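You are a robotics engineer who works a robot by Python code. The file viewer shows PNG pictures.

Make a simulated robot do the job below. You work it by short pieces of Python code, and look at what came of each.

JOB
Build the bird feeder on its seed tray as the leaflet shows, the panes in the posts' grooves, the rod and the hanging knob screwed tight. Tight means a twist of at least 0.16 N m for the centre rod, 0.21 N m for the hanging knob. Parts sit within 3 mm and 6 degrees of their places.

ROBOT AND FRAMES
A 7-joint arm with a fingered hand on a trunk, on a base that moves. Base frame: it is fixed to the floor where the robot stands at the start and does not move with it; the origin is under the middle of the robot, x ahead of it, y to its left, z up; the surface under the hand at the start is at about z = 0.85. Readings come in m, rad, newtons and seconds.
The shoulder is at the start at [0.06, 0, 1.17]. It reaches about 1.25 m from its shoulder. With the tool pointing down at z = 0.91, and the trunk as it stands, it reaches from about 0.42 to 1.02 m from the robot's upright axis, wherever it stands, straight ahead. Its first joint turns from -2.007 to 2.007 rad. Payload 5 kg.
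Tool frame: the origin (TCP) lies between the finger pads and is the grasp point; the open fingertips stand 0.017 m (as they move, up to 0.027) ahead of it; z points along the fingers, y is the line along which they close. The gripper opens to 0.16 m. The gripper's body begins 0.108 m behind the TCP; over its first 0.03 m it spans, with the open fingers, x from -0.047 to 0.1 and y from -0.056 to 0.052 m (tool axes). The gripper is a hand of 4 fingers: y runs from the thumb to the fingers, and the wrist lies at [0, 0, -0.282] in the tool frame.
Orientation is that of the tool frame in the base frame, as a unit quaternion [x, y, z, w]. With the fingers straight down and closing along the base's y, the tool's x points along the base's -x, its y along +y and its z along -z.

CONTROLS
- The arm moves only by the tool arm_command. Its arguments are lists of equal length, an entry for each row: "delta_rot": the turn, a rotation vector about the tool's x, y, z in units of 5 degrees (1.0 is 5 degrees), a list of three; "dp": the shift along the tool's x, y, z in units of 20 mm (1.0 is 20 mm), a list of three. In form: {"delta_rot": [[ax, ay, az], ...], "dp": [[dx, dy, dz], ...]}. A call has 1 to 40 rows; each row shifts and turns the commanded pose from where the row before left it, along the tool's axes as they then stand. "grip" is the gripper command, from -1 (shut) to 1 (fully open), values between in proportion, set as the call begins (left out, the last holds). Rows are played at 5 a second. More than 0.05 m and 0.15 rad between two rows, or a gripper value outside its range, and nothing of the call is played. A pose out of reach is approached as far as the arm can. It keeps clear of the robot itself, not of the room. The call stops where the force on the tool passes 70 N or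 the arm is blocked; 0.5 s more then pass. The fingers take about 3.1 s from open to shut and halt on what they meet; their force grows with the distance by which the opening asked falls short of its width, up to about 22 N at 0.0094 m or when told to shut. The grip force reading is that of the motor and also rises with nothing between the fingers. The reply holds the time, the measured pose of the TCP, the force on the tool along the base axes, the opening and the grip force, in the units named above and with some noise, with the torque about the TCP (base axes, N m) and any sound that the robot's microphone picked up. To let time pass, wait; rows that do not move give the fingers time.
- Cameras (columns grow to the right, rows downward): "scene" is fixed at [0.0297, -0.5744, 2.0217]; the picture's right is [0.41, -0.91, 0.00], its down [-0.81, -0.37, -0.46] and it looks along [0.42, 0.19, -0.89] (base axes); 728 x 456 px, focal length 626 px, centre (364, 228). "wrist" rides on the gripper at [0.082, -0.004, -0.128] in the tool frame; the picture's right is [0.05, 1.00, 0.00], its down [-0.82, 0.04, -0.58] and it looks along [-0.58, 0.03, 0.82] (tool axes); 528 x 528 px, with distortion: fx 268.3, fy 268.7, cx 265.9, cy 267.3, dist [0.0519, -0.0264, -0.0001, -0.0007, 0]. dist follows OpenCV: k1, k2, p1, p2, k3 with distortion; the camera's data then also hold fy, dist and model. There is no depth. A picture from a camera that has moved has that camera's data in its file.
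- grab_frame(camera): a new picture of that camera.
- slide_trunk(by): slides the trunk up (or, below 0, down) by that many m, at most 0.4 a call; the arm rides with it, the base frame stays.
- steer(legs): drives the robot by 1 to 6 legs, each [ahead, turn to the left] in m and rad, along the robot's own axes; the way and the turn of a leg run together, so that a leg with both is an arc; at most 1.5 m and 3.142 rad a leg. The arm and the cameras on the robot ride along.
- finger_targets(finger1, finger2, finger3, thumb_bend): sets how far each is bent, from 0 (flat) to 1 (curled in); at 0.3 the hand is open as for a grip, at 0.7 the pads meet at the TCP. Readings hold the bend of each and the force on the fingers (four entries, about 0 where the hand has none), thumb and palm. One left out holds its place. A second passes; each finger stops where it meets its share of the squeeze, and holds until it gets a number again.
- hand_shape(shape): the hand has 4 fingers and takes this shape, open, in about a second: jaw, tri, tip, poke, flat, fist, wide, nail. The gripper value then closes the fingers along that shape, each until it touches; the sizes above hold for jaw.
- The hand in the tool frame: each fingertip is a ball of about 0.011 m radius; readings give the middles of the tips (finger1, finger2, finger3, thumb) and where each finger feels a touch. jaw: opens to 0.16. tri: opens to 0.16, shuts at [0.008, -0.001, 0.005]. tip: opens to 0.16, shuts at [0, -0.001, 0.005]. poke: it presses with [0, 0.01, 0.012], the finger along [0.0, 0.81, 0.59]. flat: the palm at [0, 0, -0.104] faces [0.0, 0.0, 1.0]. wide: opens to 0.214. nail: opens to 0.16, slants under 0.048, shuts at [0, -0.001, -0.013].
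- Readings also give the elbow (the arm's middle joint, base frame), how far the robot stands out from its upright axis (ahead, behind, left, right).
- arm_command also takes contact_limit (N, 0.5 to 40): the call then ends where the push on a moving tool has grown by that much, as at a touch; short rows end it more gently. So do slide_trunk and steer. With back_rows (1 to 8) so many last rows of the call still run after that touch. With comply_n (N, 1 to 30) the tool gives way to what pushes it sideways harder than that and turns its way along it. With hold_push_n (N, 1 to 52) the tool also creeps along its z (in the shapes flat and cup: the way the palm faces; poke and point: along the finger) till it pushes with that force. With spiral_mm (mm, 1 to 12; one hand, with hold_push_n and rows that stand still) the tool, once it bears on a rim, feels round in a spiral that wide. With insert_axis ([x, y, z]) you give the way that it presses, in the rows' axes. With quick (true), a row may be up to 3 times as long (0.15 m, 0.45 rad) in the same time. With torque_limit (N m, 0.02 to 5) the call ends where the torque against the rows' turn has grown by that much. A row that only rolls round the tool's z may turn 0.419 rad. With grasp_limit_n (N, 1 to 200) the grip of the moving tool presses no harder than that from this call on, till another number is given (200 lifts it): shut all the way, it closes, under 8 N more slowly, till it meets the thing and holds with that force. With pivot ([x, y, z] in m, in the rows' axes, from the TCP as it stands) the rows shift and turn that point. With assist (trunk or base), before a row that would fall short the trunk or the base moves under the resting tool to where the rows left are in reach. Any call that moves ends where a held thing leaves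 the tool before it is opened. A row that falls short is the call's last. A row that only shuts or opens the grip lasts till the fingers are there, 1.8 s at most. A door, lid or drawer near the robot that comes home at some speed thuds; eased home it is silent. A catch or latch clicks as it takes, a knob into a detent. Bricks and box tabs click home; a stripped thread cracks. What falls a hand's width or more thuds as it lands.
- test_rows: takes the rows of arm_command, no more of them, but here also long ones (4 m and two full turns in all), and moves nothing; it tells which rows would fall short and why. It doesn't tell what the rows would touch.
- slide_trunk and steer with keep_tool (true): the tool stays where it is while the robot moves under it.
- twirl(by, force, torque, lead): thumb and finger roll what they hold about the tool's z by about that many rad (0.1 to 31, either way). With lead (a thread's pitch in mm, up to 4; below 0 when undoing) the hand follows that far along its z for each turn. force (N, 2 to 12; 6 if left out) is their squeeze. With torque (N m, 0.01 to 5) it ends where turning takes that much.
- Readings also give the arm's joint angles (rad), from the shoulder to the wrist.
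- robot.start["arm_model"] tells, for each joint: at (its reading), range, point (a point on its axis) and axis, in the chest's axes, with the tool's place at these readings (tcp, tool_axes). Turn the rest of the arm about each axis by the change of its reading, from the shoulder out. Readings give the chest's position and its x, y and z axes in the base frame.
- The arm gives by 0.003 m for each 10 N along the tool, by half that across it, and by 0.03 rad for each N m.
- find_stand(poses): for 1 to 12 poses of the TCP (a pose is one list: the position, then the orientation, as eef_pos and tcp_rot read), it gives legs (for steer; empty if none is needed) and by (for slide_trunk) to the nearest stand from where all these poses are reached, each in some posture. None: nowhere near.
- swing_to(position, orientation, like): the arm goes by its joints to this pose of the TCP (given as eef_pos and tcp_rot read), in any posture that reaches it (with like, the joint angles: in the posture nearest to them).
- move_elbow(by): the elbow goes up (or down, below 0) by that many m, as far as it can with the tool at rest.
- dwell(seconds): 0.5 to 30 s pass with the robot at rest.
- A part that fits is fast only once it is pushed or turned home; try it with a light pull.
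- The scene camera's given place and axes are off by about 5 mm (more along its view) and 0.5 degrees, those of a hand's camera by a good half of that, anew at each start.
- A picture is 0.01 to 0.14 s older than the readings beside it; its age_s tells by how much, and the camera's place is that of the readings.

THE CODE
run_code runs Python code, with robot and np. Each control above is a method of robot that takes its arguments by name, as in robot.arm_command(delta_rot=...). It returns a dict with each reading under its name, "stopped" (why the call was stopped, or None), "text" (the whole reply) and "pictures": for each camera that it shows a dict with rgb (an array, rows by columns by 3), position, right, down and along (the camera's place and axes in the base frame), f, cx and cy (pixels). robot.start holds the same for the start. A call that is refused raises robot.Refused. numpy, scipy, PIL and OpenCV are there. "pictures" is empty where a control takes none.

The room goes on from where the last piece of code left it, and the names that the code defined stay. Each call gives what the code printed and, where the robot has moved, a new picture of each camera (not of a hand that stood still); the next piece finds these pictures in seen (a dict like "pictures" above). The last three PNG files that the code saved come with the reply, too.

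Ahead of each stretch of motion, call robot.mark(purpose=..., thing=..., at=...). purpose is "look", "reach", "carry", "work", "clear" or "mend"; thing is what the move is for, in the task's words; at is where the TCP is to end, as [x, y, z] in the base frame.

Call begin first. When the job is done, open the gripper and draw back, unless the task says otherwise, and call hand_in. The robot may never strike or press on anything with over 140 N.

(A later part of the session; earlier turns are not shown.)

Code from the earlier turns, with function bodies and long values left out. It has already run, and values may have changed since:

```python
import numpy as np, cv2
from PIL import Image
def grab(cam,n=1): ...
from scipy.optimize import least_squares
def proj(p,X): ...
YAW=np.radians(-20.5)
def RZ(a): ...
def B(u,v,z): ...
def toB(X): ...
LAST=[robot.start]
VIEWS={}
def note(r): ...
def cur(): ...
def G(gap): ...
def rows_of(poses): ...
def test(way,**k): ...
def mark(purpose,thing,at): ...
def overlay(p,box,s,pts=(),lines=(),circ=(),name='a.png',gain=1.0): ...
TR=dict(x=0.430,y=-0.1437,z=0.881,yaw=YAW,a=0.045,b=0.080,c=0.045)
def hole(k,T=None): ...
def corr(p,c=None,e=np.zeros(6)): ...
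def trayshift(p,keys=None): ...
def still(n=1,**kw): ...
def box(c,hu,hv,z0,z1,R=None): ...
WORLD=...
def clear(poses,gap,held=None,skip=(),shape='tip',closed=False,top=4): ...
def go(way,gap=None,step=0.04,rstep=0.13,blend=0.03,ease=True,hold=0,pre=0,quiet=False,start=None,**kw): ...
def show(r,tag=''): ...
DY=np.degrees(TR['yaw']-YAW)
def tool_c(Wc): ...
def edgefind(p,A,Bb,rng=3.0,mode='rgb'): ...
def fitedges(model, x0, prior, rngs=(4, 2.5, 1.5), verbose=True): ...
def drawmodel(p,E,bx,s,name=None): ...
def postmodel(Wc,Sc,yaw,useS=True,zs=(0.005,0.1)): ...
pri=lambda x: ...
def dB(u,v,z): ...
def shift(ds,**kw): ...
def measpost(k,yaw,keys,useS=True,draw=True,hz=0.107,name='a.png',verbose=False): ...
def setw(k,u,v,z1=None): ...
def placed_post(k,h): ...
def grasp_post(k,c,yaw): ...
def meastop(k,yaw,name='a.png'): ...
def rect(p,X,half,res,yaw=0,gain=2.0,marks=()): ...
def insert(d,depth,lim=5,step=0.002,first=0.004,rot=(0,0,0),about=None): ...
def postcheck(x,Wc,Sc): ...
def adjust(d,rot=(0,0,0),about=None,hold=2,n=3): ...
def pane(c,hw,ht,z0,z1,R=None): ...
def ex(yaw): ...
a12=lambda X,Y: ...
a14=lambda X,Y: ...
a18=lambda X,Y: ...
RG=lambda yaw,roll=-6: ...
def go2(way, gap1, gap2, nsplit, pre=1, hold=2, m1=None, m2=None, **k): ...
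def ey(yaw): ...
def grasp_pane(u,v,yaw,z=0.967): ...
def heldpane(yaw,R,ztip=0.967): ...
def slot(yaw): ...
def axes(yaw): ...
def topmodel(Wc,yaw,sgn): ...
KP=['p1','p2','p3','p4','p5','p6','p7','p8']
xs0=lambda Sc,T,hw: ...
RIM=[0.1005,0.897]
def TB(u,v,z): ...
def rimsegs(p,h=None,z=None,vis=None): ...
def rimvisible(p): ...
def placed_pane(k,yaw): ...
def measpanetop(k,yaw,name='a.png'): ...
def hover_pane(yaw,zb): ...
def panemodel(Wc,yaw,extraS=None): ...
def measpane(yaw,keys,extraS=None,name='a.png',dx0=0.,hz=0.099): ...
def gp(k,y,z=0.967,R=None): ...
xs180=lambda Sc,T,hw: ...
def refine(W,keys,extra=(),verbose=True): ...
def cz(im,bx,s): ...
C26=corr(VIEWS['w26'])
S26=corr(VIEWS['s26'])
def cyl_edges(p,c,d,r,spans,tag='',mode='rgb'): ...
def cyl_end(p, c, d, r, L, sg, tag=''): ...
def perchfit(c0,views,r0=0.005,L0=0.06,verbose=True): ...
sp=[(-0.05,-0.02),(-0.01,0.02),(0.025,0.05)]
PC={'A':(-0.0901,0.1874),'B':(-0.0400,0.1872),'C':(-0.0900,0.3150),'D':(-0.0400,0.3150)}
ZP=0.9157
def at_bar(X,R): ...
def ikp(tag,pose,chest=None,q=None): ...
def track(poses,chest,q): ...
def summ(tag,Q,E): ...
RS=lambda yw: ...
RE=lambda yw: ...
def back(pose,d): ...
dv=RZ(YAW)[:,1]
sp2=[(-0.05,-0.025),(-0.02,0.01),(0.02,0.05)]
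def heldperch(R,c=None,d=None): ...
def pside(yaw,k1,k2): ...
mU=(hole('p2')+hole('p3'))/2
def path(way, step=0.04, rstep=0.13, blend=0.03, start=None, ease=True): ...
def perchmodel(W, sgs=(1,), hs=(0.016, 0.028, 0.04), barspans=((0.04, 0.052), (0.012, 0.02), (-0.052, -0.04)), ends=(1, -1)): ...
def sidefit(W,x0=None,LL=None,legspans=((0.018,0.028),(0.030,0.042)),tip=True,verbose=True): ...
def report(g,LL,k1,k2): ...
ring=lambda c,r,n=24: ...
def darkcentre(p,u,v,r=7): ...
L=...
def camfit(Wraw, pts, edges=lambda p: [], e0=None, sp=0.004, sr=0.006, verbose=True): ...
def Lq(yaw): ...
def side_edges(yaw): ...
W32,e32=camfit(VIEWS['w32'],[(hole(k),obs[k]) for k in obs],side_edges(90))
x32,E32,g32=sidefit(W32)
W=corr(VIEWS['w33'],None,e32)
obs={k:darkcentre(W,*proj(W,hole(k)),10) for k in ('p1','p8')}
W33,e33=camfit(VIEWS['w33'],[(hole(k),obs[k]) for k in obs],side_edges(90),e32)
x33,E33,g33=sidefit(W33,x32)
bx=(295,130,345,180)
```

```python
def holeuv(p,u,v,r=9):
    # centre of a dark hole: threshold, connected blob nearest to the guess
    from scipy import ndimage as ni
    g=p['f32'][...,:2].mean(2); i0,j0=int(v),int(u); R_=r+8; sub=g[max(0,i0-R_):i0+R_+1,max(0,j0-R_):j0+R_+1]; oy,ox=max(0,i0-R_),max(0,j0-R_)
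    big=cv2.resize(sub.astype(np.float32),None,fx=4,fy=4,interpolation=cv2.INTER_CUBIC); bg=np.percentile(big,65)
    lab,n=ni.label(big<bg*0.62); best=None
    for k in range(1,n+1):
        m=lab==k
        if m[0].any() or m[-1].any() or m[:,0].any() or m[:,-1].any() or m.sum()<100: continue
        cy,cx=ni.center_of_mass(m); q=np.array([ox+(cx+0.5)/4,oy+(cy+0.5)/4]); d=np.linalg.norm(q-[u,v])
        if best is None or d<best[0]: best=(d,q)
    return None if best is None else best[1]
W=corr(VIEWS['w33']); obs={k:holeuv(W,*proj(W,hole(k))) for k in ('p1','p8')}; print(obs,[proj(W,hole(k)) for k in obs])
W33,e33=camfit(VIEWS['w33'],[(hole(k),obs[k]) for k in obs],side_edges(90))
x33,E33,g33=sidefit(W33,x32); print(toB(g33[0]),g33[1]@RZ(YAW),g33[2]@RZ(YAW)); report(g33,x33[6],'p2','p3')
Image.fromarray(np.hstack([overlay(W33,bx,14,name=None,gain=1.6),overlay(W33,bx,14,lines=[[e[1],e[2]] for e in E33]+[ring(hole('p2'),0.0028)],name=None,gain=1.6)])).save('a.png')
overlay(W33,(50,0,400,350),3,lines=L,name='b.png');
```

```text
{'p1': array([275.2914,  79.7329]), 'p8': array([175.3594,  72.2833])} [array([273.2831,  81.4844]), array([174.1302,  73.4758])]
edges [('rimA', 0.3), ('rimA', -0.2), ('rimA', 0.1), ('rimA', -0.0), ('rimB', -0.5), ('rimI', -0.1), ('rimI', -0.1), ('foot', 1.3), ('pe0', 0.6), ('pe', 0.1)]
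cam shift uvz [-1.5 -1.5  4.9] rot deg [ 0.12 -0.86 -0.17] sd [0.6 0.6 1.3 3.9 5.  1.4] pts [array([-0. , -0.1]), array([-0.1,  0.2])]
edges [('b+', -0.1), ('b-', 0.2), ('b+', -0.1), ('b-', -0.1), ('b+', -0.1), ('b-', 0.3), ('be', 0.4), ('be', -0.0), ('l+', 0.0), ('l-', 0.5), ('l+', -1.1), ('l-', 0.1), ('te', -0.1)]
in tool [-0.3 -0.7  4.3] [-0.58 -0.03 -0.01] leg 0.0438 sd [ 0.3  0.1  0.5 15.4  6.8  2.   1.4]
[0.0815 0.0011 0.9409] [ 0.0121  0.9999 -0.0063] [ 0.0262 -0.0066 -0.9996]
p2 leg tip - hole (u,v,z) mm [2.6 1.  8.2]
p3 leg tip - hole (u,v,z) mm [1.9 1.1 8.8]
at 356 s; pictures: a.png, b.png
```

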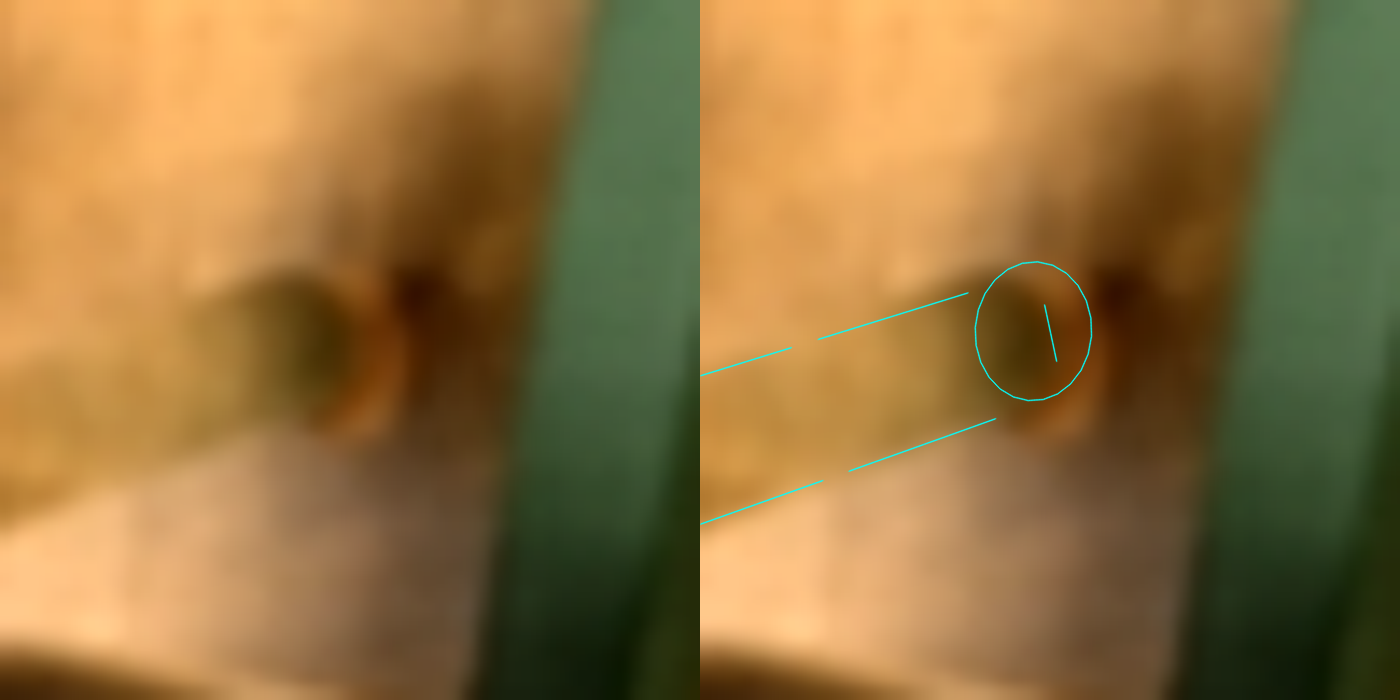

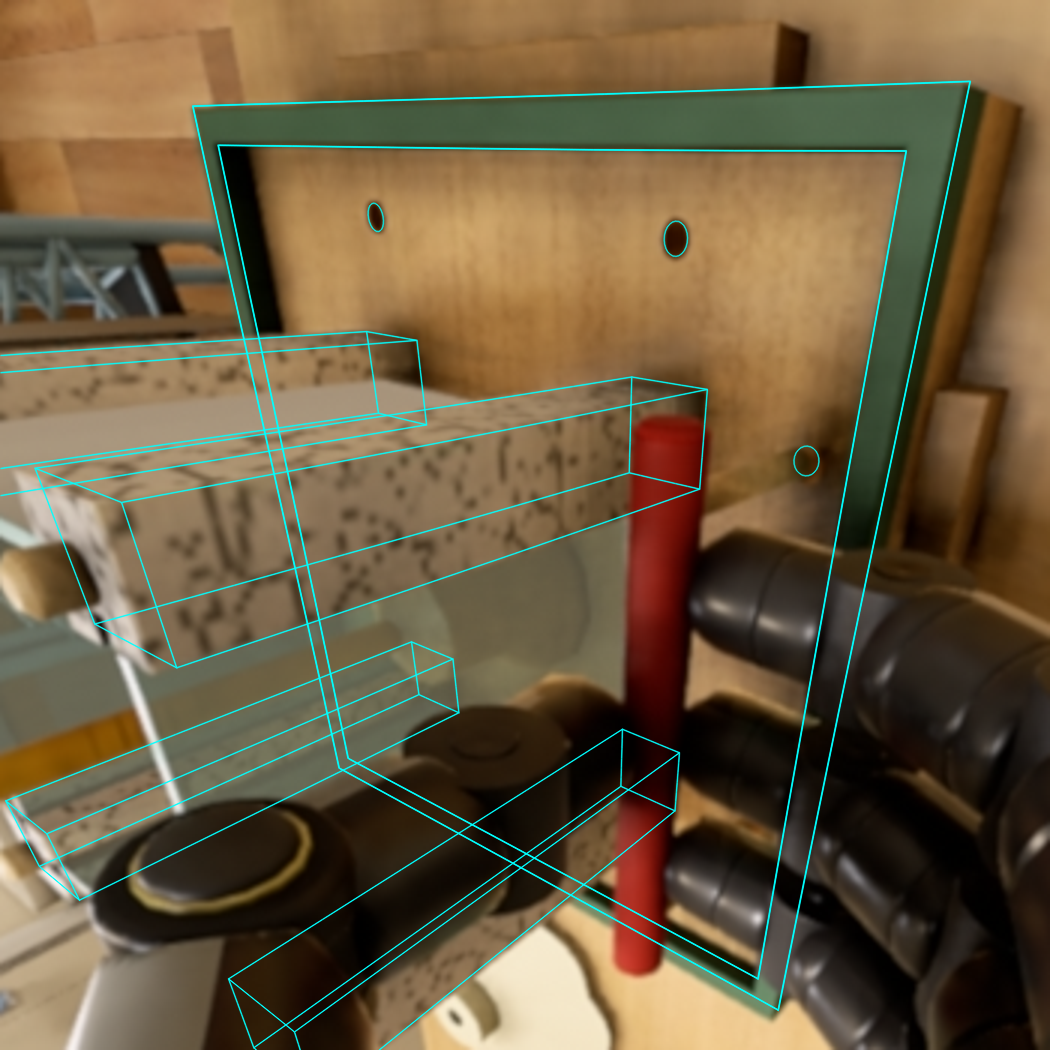

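```python
def side_edges(yaw,far=True):
    L=Lq(yaw); h,z=RIM[0],RIM[1]
    def f(p):
        E=[(p,L(h,r0,z),L(h,r0+0.04,z),'rgb',0.25,'rimA') for r0 in (-0.09,-0.04,0.01,0.05)]
        E+=[(p,L(0.07,-h,z),L(0.095,-h,z),'rgb',0.3,'rimB')]
        E+=[(p,L(a0,h-0.008,z),L(a0+0.025,h-0.008,z),'rgb',0.5,'rimI') for a0 in (0.03,0.06)]
        if far: E+=[(p,L(-h,0.078,z),L(-h,0.095,z),'rgb',0.25,'rimF')]
        E+=[(p,L(0.037,0.055,0.8885),L(0.053,0.055,0.8885),'rgb',0.6,'foot'),(p,L(0.035,0.055,0.96),L(0.035,0.055,1.0),'rgb',0.8,'pe')]
        E+=[(p,L(0.037,0.055,1.009),L(0.053,0.055,1.009),'rgb',1.5,'top')]
        return E
    return f
W=corr(VIEWS['w33']); pts=[(hole(k),obs[k]) for k in obs]+[(hole('p2'),np.array([320.1,155.1]))]
W33,e33=camfit(VIEWS['w33'],pts,side_edges(90))
x33,E33,g33=sidefit(W33,x32,verbose=False); print(toB(g33[0]),g33[1]@RZ(YAW),g33[2]@RZ(YAW)); report(g33,x33[6],'p2','p3')
overlay(W33,(50,0,400,350),3,lines=L,name='b.png');
W=corr(VIEWS['w32']); pts=[(hole(k),holeuv(W,*q)) for k,q in (('p1',(289,66)),('p8',(187,62)))]+[(hole('p2'),np.array([332.0,141.6]))]
W32,e32=camfit(VIEWS['w32'],pts,side_edges(90,False))
x32,E32,g32=sidefit(W32,x32,verbose=False); print(toB(g32[0]),g32[1]@RZ(YAW),g32[2]@RZ(YAW)); report(g32,x32[6],'p2','p3')
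overlay(W32,(50,0,400,350),3,lines=L,name='a.png');
```

```text
edges [('rimA', 0.3), ('rimA', -0.1), ('rimA', 0.2), ('rimA', 0.3), ('rimB', -0.6), ('rimI', -0.5), ('rimI', -0.8), ('rimF', 0.3), ('foot', 1.3), ('pe', -0.2), ('top', -0.5)]
cam shift uvz [-1.6 -2.4  1.3] rot deg [ 0.55 -0.28 -0.15] sd [0.6 0.5 0.6 2.5 3.8 1.7] pts [array([0. , 0.5]), array([-0.2,  0.6]), array([-1.2,  0.4])]
in tool [-0.3 -0.7  4.3] [-0.58 -0.03 -0.01] leg 0.0438 sd [ 0.3  0.1  0.5 15.4  6.8  2.   1.4]
[0.0803 0.001  0.9375] [0.0117 0.9999 0.0012] [ 0.016   0.001  -0.9999]
p2 leg tip - hole (u,v,z) mm [0.9 1.2 5.1]
p3 leg tip - hole (u,v,z) mm [0.3 1.3 5. ]
edges [('rimA', 0.3), ('rimA', 0.0), ('rimA', 0.1), ('rimA', 0.1), ('rimB', -0.7), ('rimI', -0.6), ('rimI', -0.4), ('foot', 0.5), ('pe', 0.6), ('top', -0.9)]
cam shift uvz [-3.  -2.8  2.1] rot deg [ 0.11 -0.08 -0.11] sd [0.6 0.6 0.6 3.7 3.4 1.3] pts [array([-0.1,  0.5]), array([-0.1,  0.5]), array([-0.2, -0.1])]
in tool [-0.2 -0.7  4.3] [-0.75 -0.12  0.04] leg 0.0436 sd [ 0.2  0.1  0.5 13.9  6.9  1.8  1.3]
[ 0.0781 -0.0052  0.9481] [ 0.0108  0.9999 -0.0077] [ 0.0179 -0.0079 -0.9998]
p2 leg tip - hole (u,v,z) mm [-1.2 -5.3 15.7]
p3 leg tip - hole (u,v,z) mm [-1.7 -5.2 16.4]
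at 356 s; pictures: b.png, a.png
```

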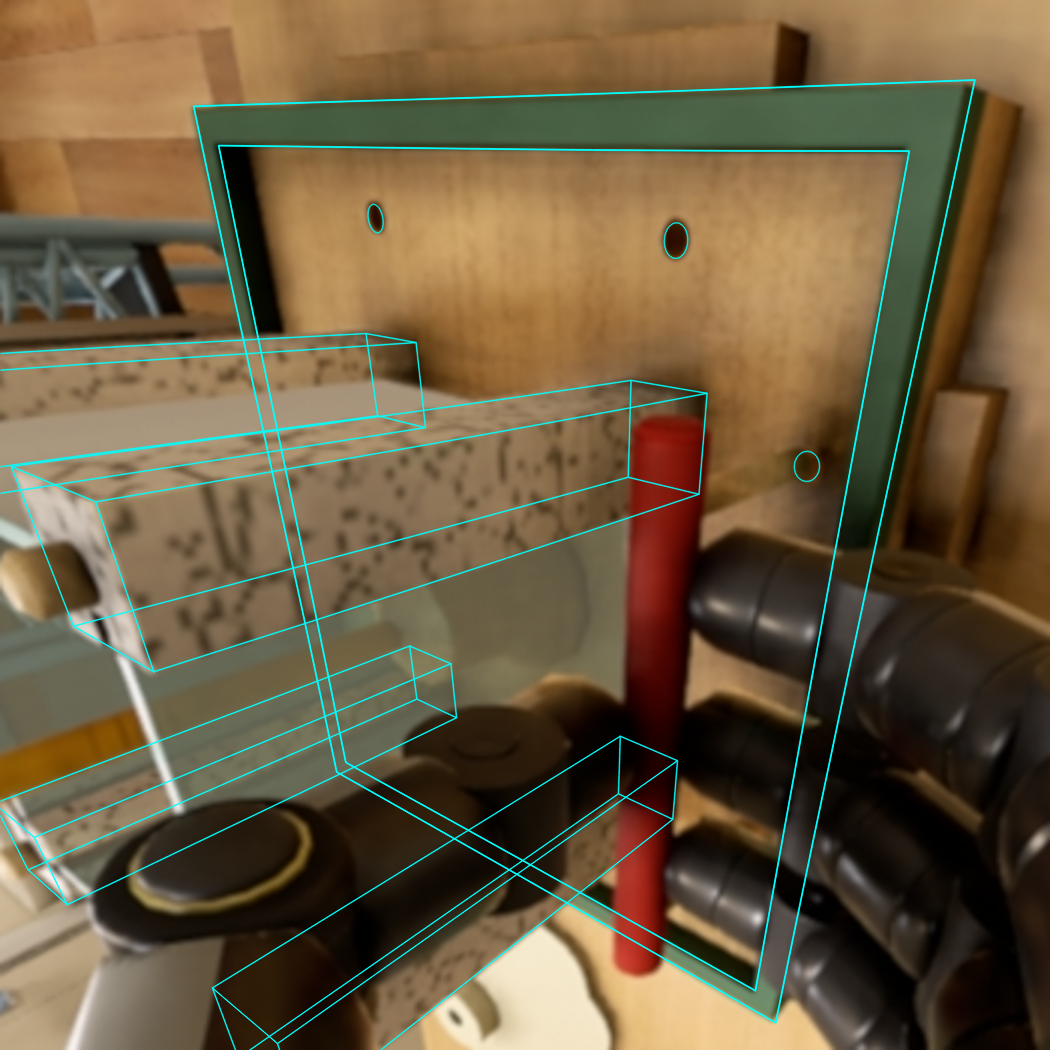

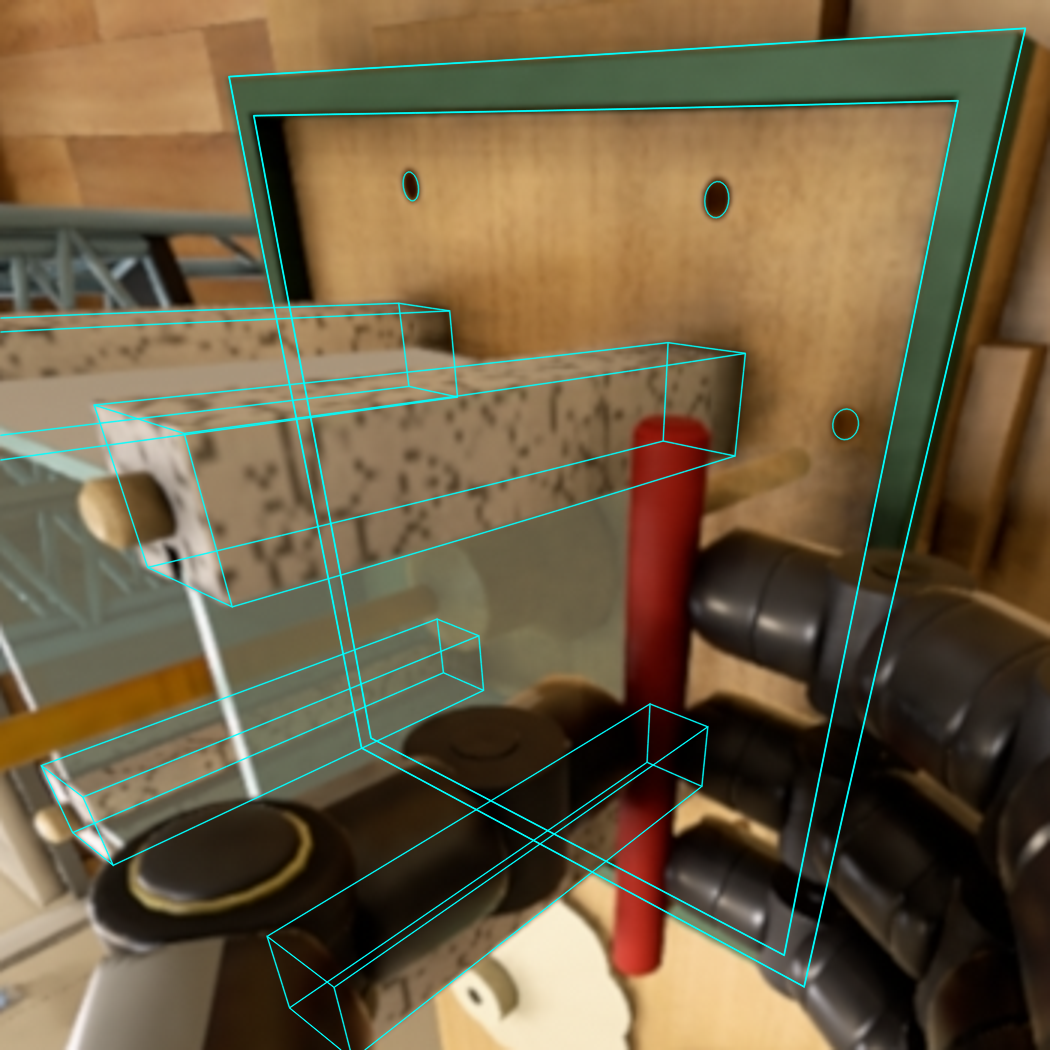

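```python
mark('carry','perch',np.r_[mU[:2],0.922])
r=insert(RZ(YAW)@np.array([-0.0004,-0.0013,0]),0.022,lim=3,step=0.0015,first=0.001,rot=(0,0,0.35),about=g33[0])
def look_side(yaw,k1,k2,ks,name,x0=None,bx=(295,130,345,180),tip=True):
    VIEWS[name]=grab('wrist',4); W=corr(VIEWS[name]); pts=[(hole(k),holeuv(W,*proj(W,hole(k)))) for k in ks]; pts=[q for q in pts if q[1] is not None]
    Wc,e=camfit(VIEWS[name],pts,side_edges(yaw),verbose=False)
    x,E,g=sidefit(Wc,x0,LL=None if tip else 0.0438,tip=tip,legspans=((0.018,0.028),(0.030,0.042)) if tip else ((0.018,0.024),(0.024,0.03)),verbose=False); print('bar',toB(g[0]),g[1]@RZ(YAW),g[2]@RZ(YAW)); report(g,x[6],k1,k2)
    Image.fromarray(np.hstack([overlay(Wc,bx,14,name=None,gain=1.6),overlay(Wc,bx,14,lines=[[e[1],e[2]] for e in E]+[ring(hole(k1),0.0028)],name=None,gain=1.6)])).save('a.png')
    return Wc,x,g
W34,x34,g34=look_side(90,'p2','p3',('p1','p8'),'w34',x33,bx=(280,130,330,180),tip=False)
```

```text
t 359.3 stop: stopped in row 16: the force on the tool changed by as much as was ask | tips [0.0811 0.0015 0.919 ] yaw 90.0 F [0.4, -0.4, 2.6] M [0.01, -0.03, -0.03] gap 0.0087 ff [6.4, 7.1, 7.3, 0.0, 21.8, 0.1] q [ 0.1   1.04 -0.33  1.22  0.27  1.57 -0.11]
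cam shift uvz [-1.9 -2.9  1.4] rot deg [ 0.47 -0.11 -0.19] sd [0.5 0.4 0.6 2.  3.4 1.3] pts [array([-0.2,  0.7]), array([-0.2,  0.7])]
in tool [-0.  -1.   3.4] [-2.34  0.01 -0.24] leg 0.0438 sd [ 0.2  0.1  0.6 18.9  7.3  2.   0.3]
bar [ 0.0804 -0.0003  0.9206] [-0.0007  1.      0.0047] [ 0.0436  0.0048 -0.999 ]
p2 leg tip - hole (u,v,z) mm [  1.7   0.2 -11.5]
p3 leg tip - hole (u,v,z) mm [  2.2   0.2 -11.9]
at 359 s; pictures: scene, wrist, a.png
```

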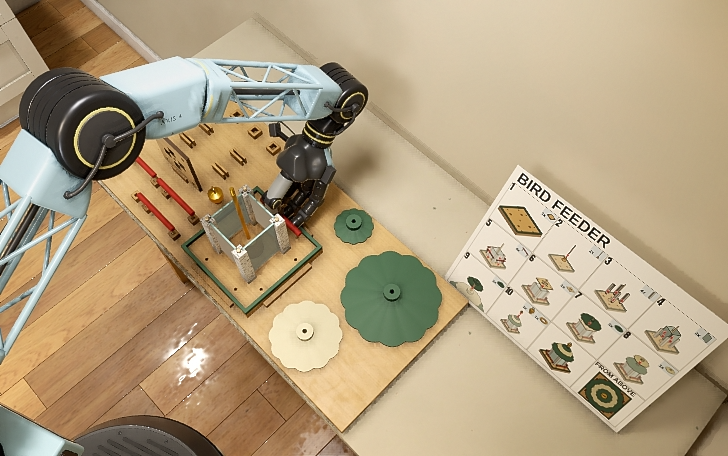

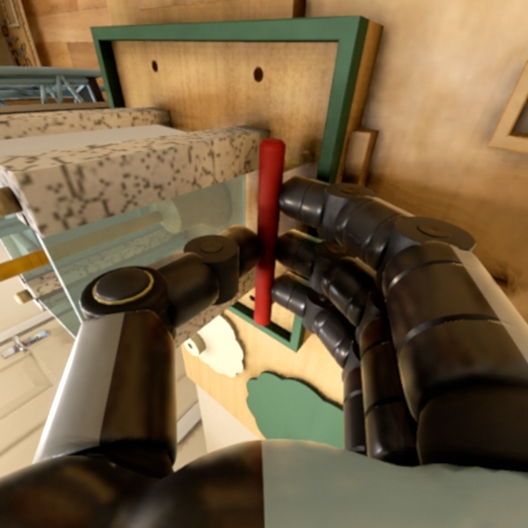

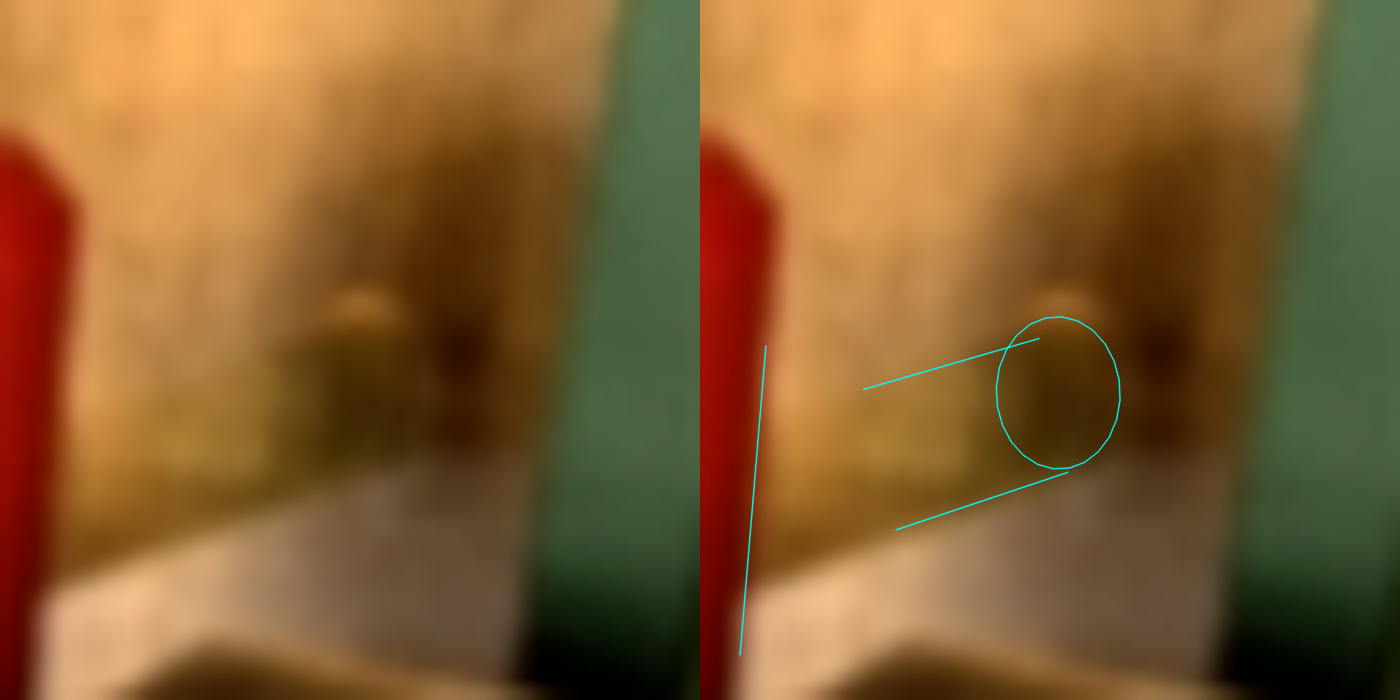

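```python
print(LAST[0].get('touch'))
mark('work','perch',np.r_[mU[:2],0.918])
r=shift([np.array([0,0,-0.005])],step=0.0008,ease=False,contact_limit=8); print(r.get('touch'))
W35,x35,g35=look_side(90,'p2','p3',('p1','p8'),'w35',x34,bx=(280,130,330,180),tip=False)
```

```text
[[0.0303, 0.0055, 0.0047], [0.0, 0.005, 0.0052], [-0.03, 0.0049, 0.0052], [0.0005, -0.0061, 0.0057]]
 t 361.3 stop: stopped in row 7: the force on the tool changed by as much as was aske | tips [0.0808 0.0015 0.9186] yaw 90.0 F [-0.3, 0.3, 2.2] M [0.07, 0.02, -0.01] gap 0.0092 ff [6.4, 7.0, 7.0, 0.0, 22.0, 0.0] q [ 0.1   1.04 -0.33  1.22  0.27  1.57 -0.11]
[[0.0299, 0.0051, 0.0049], [-0.0013, 0.0041, 0.0038], [-0.0297, 0.0048, 0.0056], [0.0, -0.0071, 0.0053]]
cam shift uvz [-1.9 -2.8  1.5] rot deg [ 0.48 -0.12 -0.19] sd [0.5 0.4 0.6 2.1 3.6 1.3] pts [array([-0.3,  0.7]), array([-0.2,  0.7])]
in tool [-0.1 -1.4  3.4] [-2.51  0.01 -0.22] leg 0.0438 sd [ 0.2  0.1  0.6 20.7  7.2  2.   0.3]
bar [ 0.08   -0.0003  0.9205] [-0.0003  1.      0.0047] [ 0.0464  0.0047 -0.9989]
p2 leg tip - hole (u,v,z) mm [  1.4   0.1 -11.5]
p3 leg tip - hole (u,v,z) mm [  1.9   0.2 -12. ]
at 361 s; pictures: scene, wrist, a.png
```

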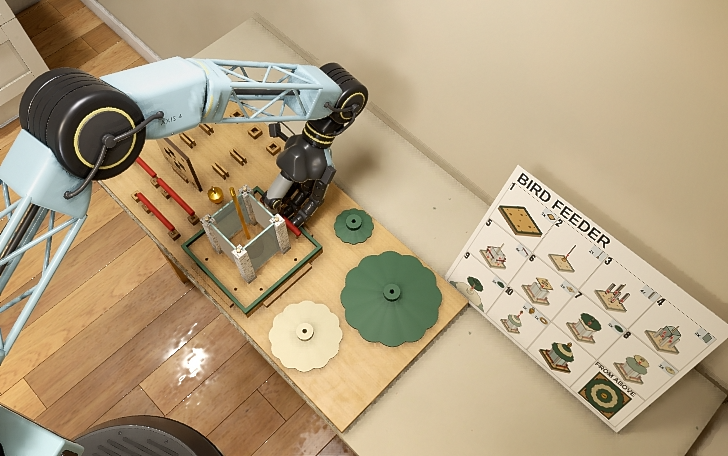

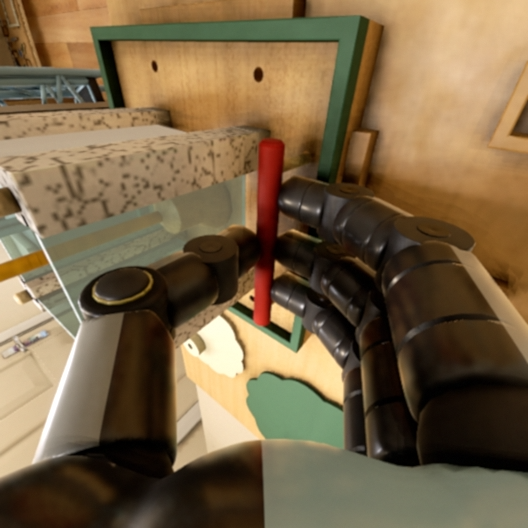

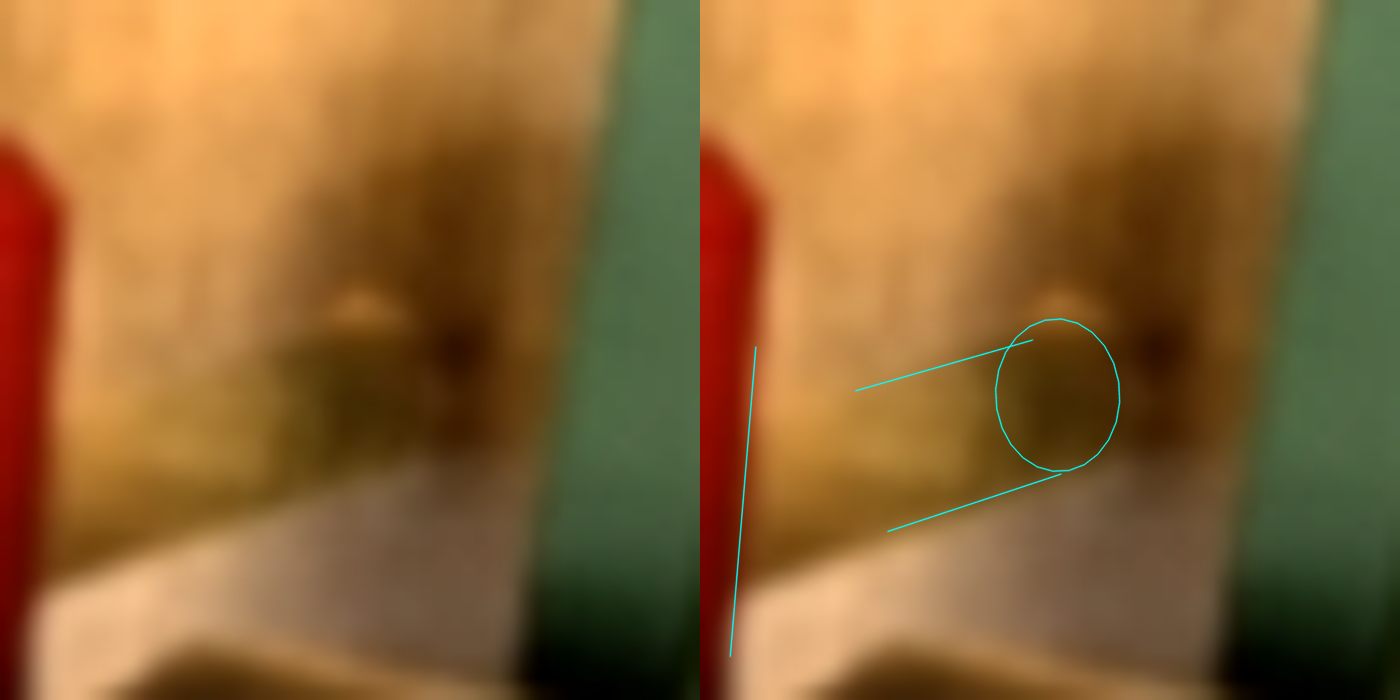

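```python
ZS=0.9205
WORLD['perU']=(0.0802,0,0.0058,0.0575,ZS-0.0058,ZS+0.0058)
WORLD['roofs']=(0.05,-0.25,0.19,0.125,0.87,0.897)
p,R=cur(); pt,Rt=tool_c(W35)
clear([(pt,Rt),back((pt,Rt),0.03)],0.015,shape='jaw',top=5)
gD=at_bar(B(*PC['D'],ZP),RS(270))
way=[back((p,R),0.03)+(0.015,),at_bar(B(0.125,0.03,1.0),RS(105)),at_bar(B(0.06,0.2,1.05),RS(185)),at_bar(B(-0.075,0.305,1.02),RS(258)),back(gD,0.06),back(gD,0.028)+(0.02,)]
clear(path(way),0.022,shape='jaw',top=7); print(test(way)['text'][:100]); clear([back(gD,0.028),gD],0.022,shape='jaw',top=6)
```

```text
clearance: [('rim1', 'finger', -1, 0.0), ('perU', 'finger', -1, 0.0), ('perU', 'thumb', 0, 0.0), ('G3', 'thumb', 4, 0.0), ('tray', 'finger', 7, 0.0)] rows 1
clearance: [('rim1', 'finger', -4, 0.0), ('perU', 'thumb', 1, 0.25), ('G3', 'thumb', 4, 0.0), ('tray', 'finger', 4, 0.0), ('perU', 'finger', 4, 0.25), ('perD', 'finger', 17, 30.0), ('P4', 'thumb', 18, 0.0)] rows 30
every row is in reach
fingertips at the last pose, as now bent (base frame): [[0.466, 0.143, 0.929],
clearance: [('perD', 'finger', 3, 1.0), ('perD', 'thumb', 4, 1.0), ('blkD-1', 'finger', 10, 1.0), ('blkD1', 'finger', 10, 1.0), ('blkC-1', 'finger', 10, 1.0), ('blkC1', 'finger', 10, 1.0)] rows 1
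at 361 s; pictures: scene, wrist
```

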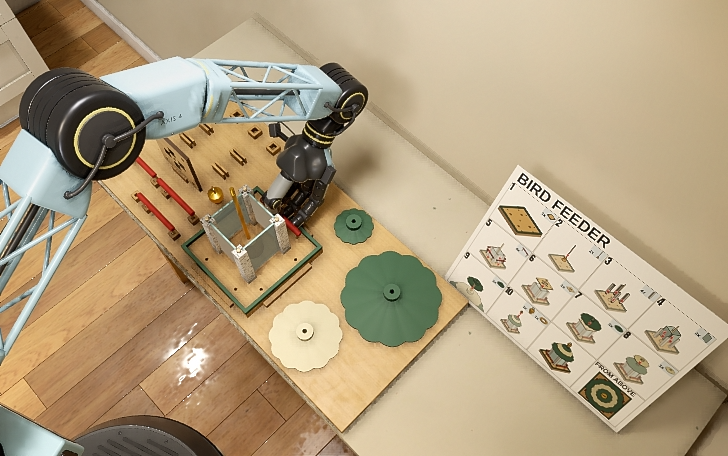

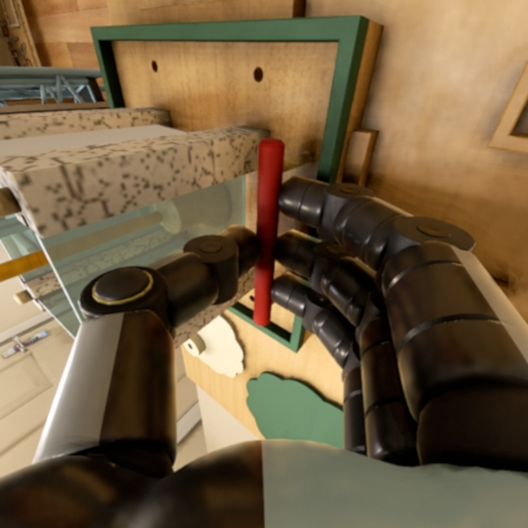

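```python
mark('clear','perch',back((p,R),0.03)[0])
b1=(p+[0,0,0.0012]-R[:,2]*0.0005,R); b2=(p+[0,0,0.0016]-R[:,2]*0.001,R)
r=note(robot.arm_command(**rows_of([(p,R),b1,b2,b2]),grip=G(0.016))); show(r); print(r.get('touch'))
mark('reach','perch',gD[0])
r=go(way,hold=2)
VIEWS['w36']=grab('wrist',4); C36=corr(VIEWS['w36']); VIEWS['s36']=grab('scene',4); S36=corr(VIEWS['s36'])
xd,E=perchfit(B(*PC['D'],ZP),[(C36,sp2,(1,-1),'36'),(C26,sp[:2],(-1,),'26'),(S26,sp,(1,-1),'s')],r0=0.0058,L0=0.0573)
p,R=cur(); print('bar in tool',R.T@(xd[:3]-p), R.T@(B(*PC['D'],ZP)-p), R.T@dv)
Image.fromarray(np.hstack([drawmodel(C36,E,(200,100,330,310),5),overlay(S36,(260,170,330,275),10,name=None)])).save('a.png')
```

```text
t 362.3 stop:  | tips [0.0801 0.0006 0.9199] yaw 90.0 F [0.2, 0.0, -0.8] M [0.01, 0.0, -0.01] gap 0.0133 ff [0.0, 0.1, 0.1, 0.0, 0.0, 0.0] q [ 0.1   1.04 -0.33  1.23  0.26  1.57 -0.11]
None
 t 369.2 stop:  | tips [-0.0568  0.3152  0.9414] yaw -89.9 F [-0.1, -0.4, -0.6] M [0.03, -0.01, -0.01] gap 0.0167 ff [0.0, 0.0, 0.1, 0.1, 0.1, 0.1] q [-0.61  0.54 -0.17  2.21 -1.74  0.37 -0.64]
    {'mean force': [0.44, 0.03, 0.29]}
edges [('36+', -0.1), ('36-', 0.2), ('36+', 0.0), ('36-', 0.2), ('36+', 0.2), ('36-', -0.1), ('36e', 0.0), ('36e', -0.3), ('26+', 0.1), ('26-', -0.1), ('26+', 0.2), ('26-', 0.0), ('26e', 0.6), ('s+', -0.3), ('s-', -0.2), ('s+', -0.3), ('s-', -0.1), ('s+', -0.1), ('s-', -0.2), ('se', -0.1), ('se', 1.0)]
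[-0.0396  0.3148  0.9151] -0.09 [0.0058 0.0579] sd [0.13 0.23 0.13 2.88 0.06 0.25]
bar in tool [0.0006 0.0003 0.0364] [0.0004 0.0003 0.0356] [-1.      0.0018  0.0054]
at 369 s; pictures: scene, wrist, a.png
```

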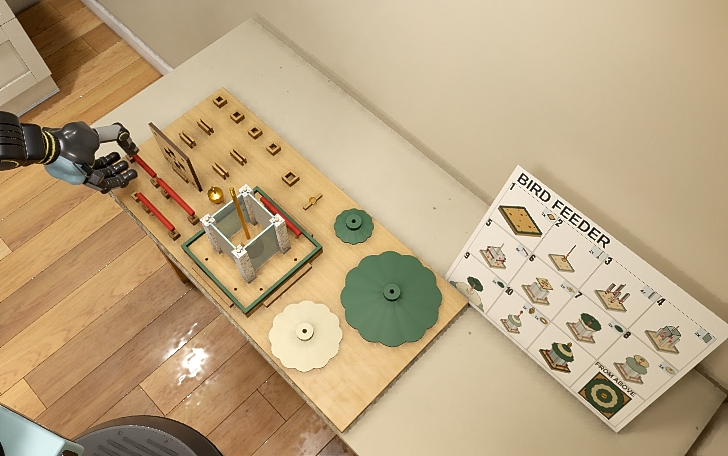

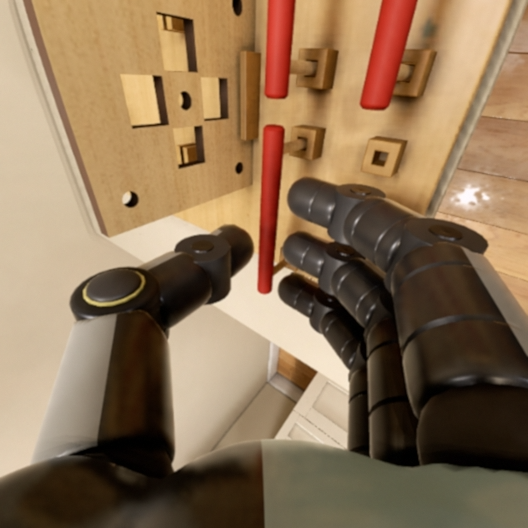

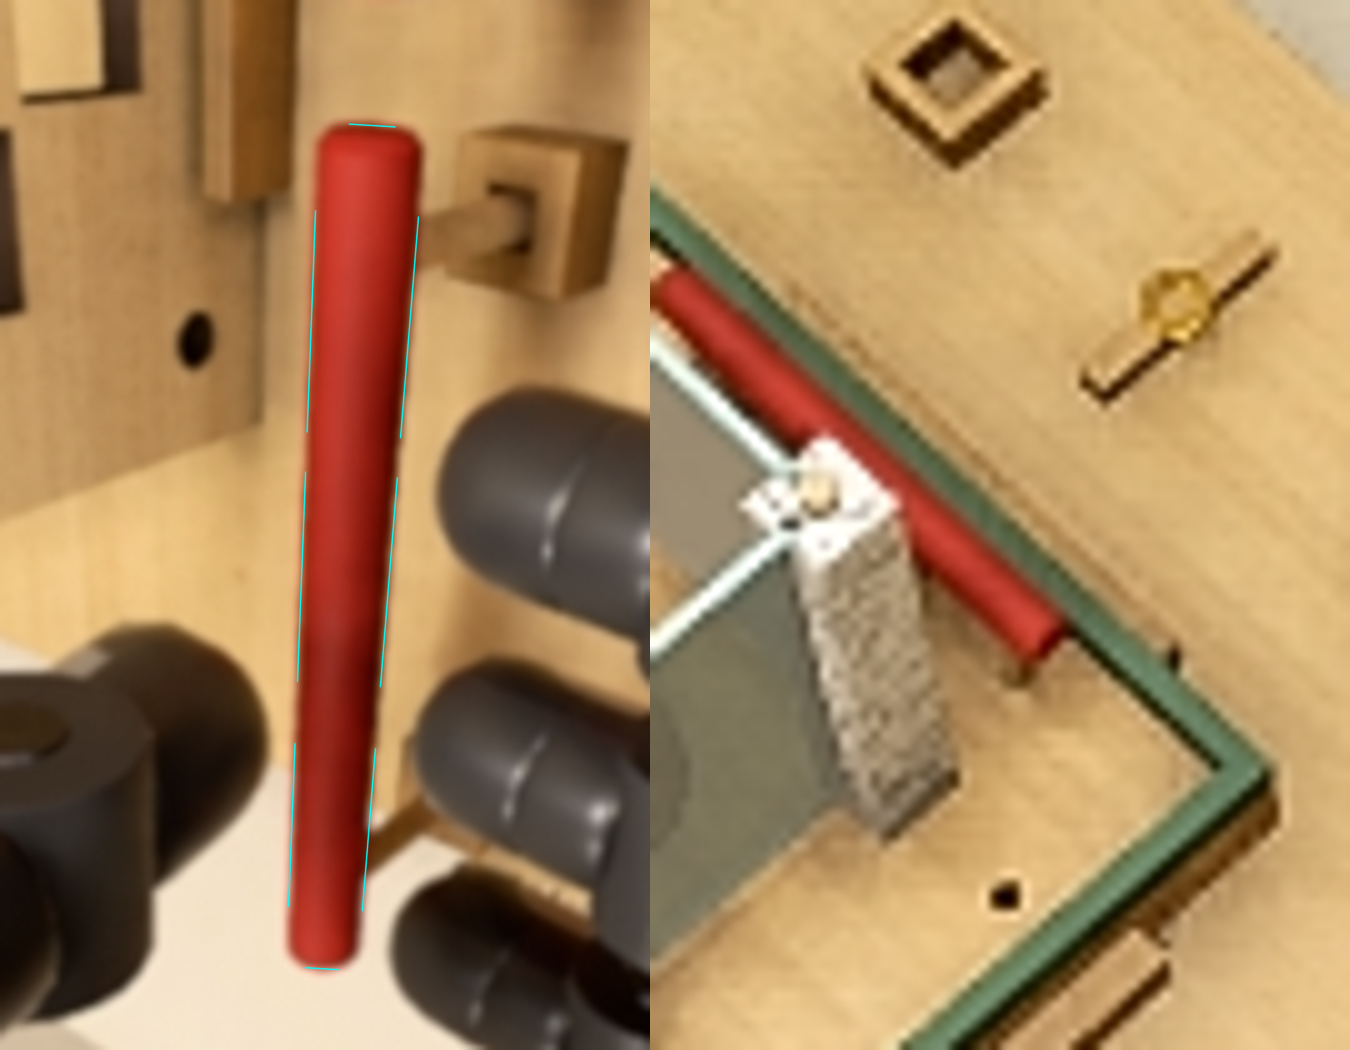

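```python
gD=at_bar(B(-0.0397,0.3149,0.9153),RS(270))
mark('reach','perch',gD[0])
r=go([gD],step=0.012,contact_limit=5,hold=1,gap=0.022)
if not r['stopped']:
    r=still(1,grip=-1); show(r); print(r.get('touch'),r['fingertips'])
    VIEWS['w37']=grab('wrist',4); x37,E37,g37=sidefit(corr(VIEWS['w37']),legspans=((0.018,0.024),(0.024,0.029)),tip=False,verbose=False)
p,R=cur(); held=heldperch(R); WORLD.pop('perD')
mV=(hole('p4')+hole('p5'))/2; print(toB(mV))
hov=at_bar(np.r_[mV[:2],0.944],RS(0+DY))
way=[(p+[0,0,0.035],R,0.012),at_bar(B(-0.04,0.30,1.058),RS(262)),at_bar(B(0.07,0.17,1.06),RS(180)),at_bar(B(0.135,0.0,1.03),RS(90)),at_bar(B(0.04,-0.135,1.0),RS(15)),at_bar(B(0,-0.095,0.965),RS(0+DY))+(0.025,),hov+(0.012,)]
P=path(way,rstep=0.14); clear(P,0.009,held=held,shape='jaw',skip=('blkD1','blkD-1',('board','held')),top=8); print(test(way,rstep=0.14)['text'][:200])
```

```text
t 371.0 stop:  | tips [-0.0402  0.3163  0.9143] yaw -89.8 F [-0.7, 0.3, -0.5] M [0.01, 0.01, -0.01] gap 0.0223 ff [0.0, 0.0, 0.0, 0.0, 0.1, 0.0] q [-0.58  0.61 -0.16  2.18 -1.84  0.38 -0.55]
 t 372.4 stop:  | tips [-0.0404  0.316   0.9142] yaw -89.8 F [0.0, -0.1, 0.2] M [0.01, -0.02, 0.02] gap 0.0086 ff [6.2, 6.1, 5.8, 0.1, 18.6, 0.0] q [-0.58  0.61 -0.16  2.18 -1.85  0.38 -0.55]
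    {'mean force': [-0.07, -0.13, 0.14]}
[[0.0297, 0.0062, 0.0042], [-0.0002, 0.0061, 0.0034], [-0.0305, 0.0066, 0.0042], [0.0003, -0.0053, 0.0028]] [[0.0299, 0.0139, 0.0064], [-0.0004, 0.0132, 0.0059], [-0.0303, 0.0156, 0.0066], [0.0002, -0.0149, 0.0028]]
in tool [1.5 0.3 1.6] [ 1.88  0.07 -0.28] leg 0.047 sd [ 0.2  0.1  0.7 19.2  7.3  2.1  2. ]
[-0.0002 -0.08    0.8885]
clearance: [('tray', 'held', 7, 44.0), ('G4', 'thumb', 8, 44.0), ('rim4', 'held', 9, 42.75), ('blkC1', 'finger', 11, 0.0), ('blkC-1', 'finger', 12, 0.0), ('perB', 'held', 13, 0.0), ('P3', 'thumb', 14, 34.0), ('P3', 'held', 19, 44.0)] rows 44
every row is in reach
fingertips at the last pose, as now bent (base frame): [[0.429, -0.245, 0.935], [0.401, -0.234, 0.935], [0.372, -0.224, 0.934], [0.408, -0.214, 0.955]]
at 372 s; pictures: scene, wrist
```

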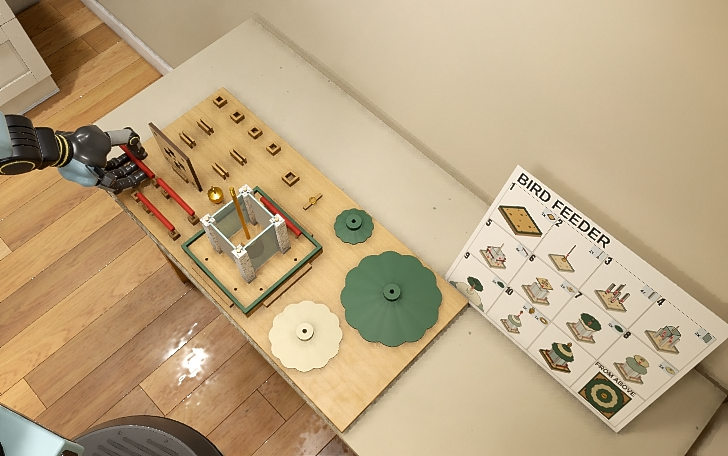

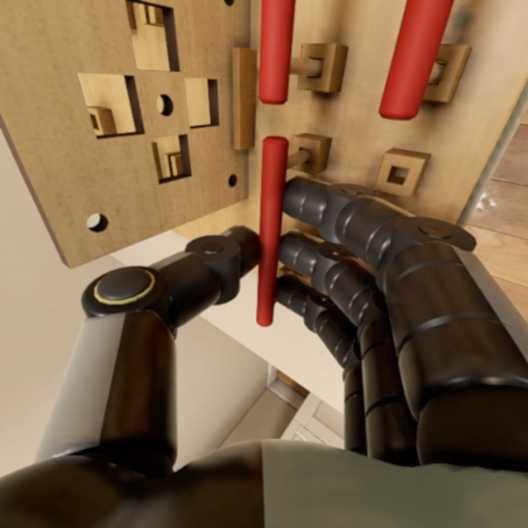

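```python
BD=np.array([0.0015,0.0003,0.0022])
Rv=RS(0+DY); hov=(np.r_[mV[:2],0.943]-Rv@BD,Rv)
way[3]=at_bar(B(0.145,0.0,1.035),RS(90)); way[4]=at_bar(B(0.05,-0.145,1.005),RS(15)); way[-1]=hov+(0.012,)
P=path(way,rstep=0.145); clear(P,0.009,held=heldperch(R,BD),shape='jaw',skip=('blkD1','blkD-1',('board','held')),top=8)
mark('carry','perch',hov[0])
r=go(way,rstep=0.145,hold=3); print(r.get('touch'))
W38,x38,g38=look_side(0,'p4','p5',('p3','p2'),'w38',x37)
overlay(W38,(50,0,400,350),3,lines=L+[ring(hole(k),0.0028) for k in KP],name='b.png');
```

```text
clearance: [('G4', 'thumb', 5, 44.0), ('tray', 'held', 6, 44.0), ('rim4', 'held', 8, 42.5), ('blkC1', 'finger', 11, 0.0), ('perB', 'held', 12, 0.0), ('blkC-1', 'finger', 12, 0.0), ('P3', 'held', 19, 44.0), ('P1', 'held', 19, 44.0)] rows 44
 t 382.4 stop:  | tips [-0.0015 -0.0779  0.9429] yaw -0.4 F [0.0, 0.2, -0.7] M [0.02, 0.0, -0.02] gap 0.0086 ff [6.7, 5.7, 7.2, 0.0, 19.7, 0.0] q [ 0.27  0.71 -0.52  1.96  1.05  1.16  0.46]
    {'mean force': [-0.04, 0.07, 0.02]}
[[0.0306, 0.0065, 0.0044], [-0.0004, 0.0058, 0.0037], [-0.03, 0.0058, 0.0041], [-0.0003, -0.0061, 0.0032]]
cam shift uvz [-2.4  1.2  0.8] rot deg [-0.15 -0.23 -0.17] sd [0.5 0.6 0.6 3.4 2.2 1.3] pts []
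in tool [ 1.6 -0.1  0.5] [2.31 0.2  0.12] leg 0.0501 sd [ 0.2  0.1  0.6 12.6  7.5  1.6  1.6]
bar [-0.0017 -0.0806  0.9459] [ 0.9999 -0.0136  0.001 ] [ 0.0014  0.0329 -0.9995]
p4 leg tip - hole (u,v,z) mm [-1.5  0.7  7.4]
p5 leg tip - hole (u,v,z) mm [-1.4  1.4  7.3]
at 382 s; pictures: scene, wrist, a.png, b.png
```

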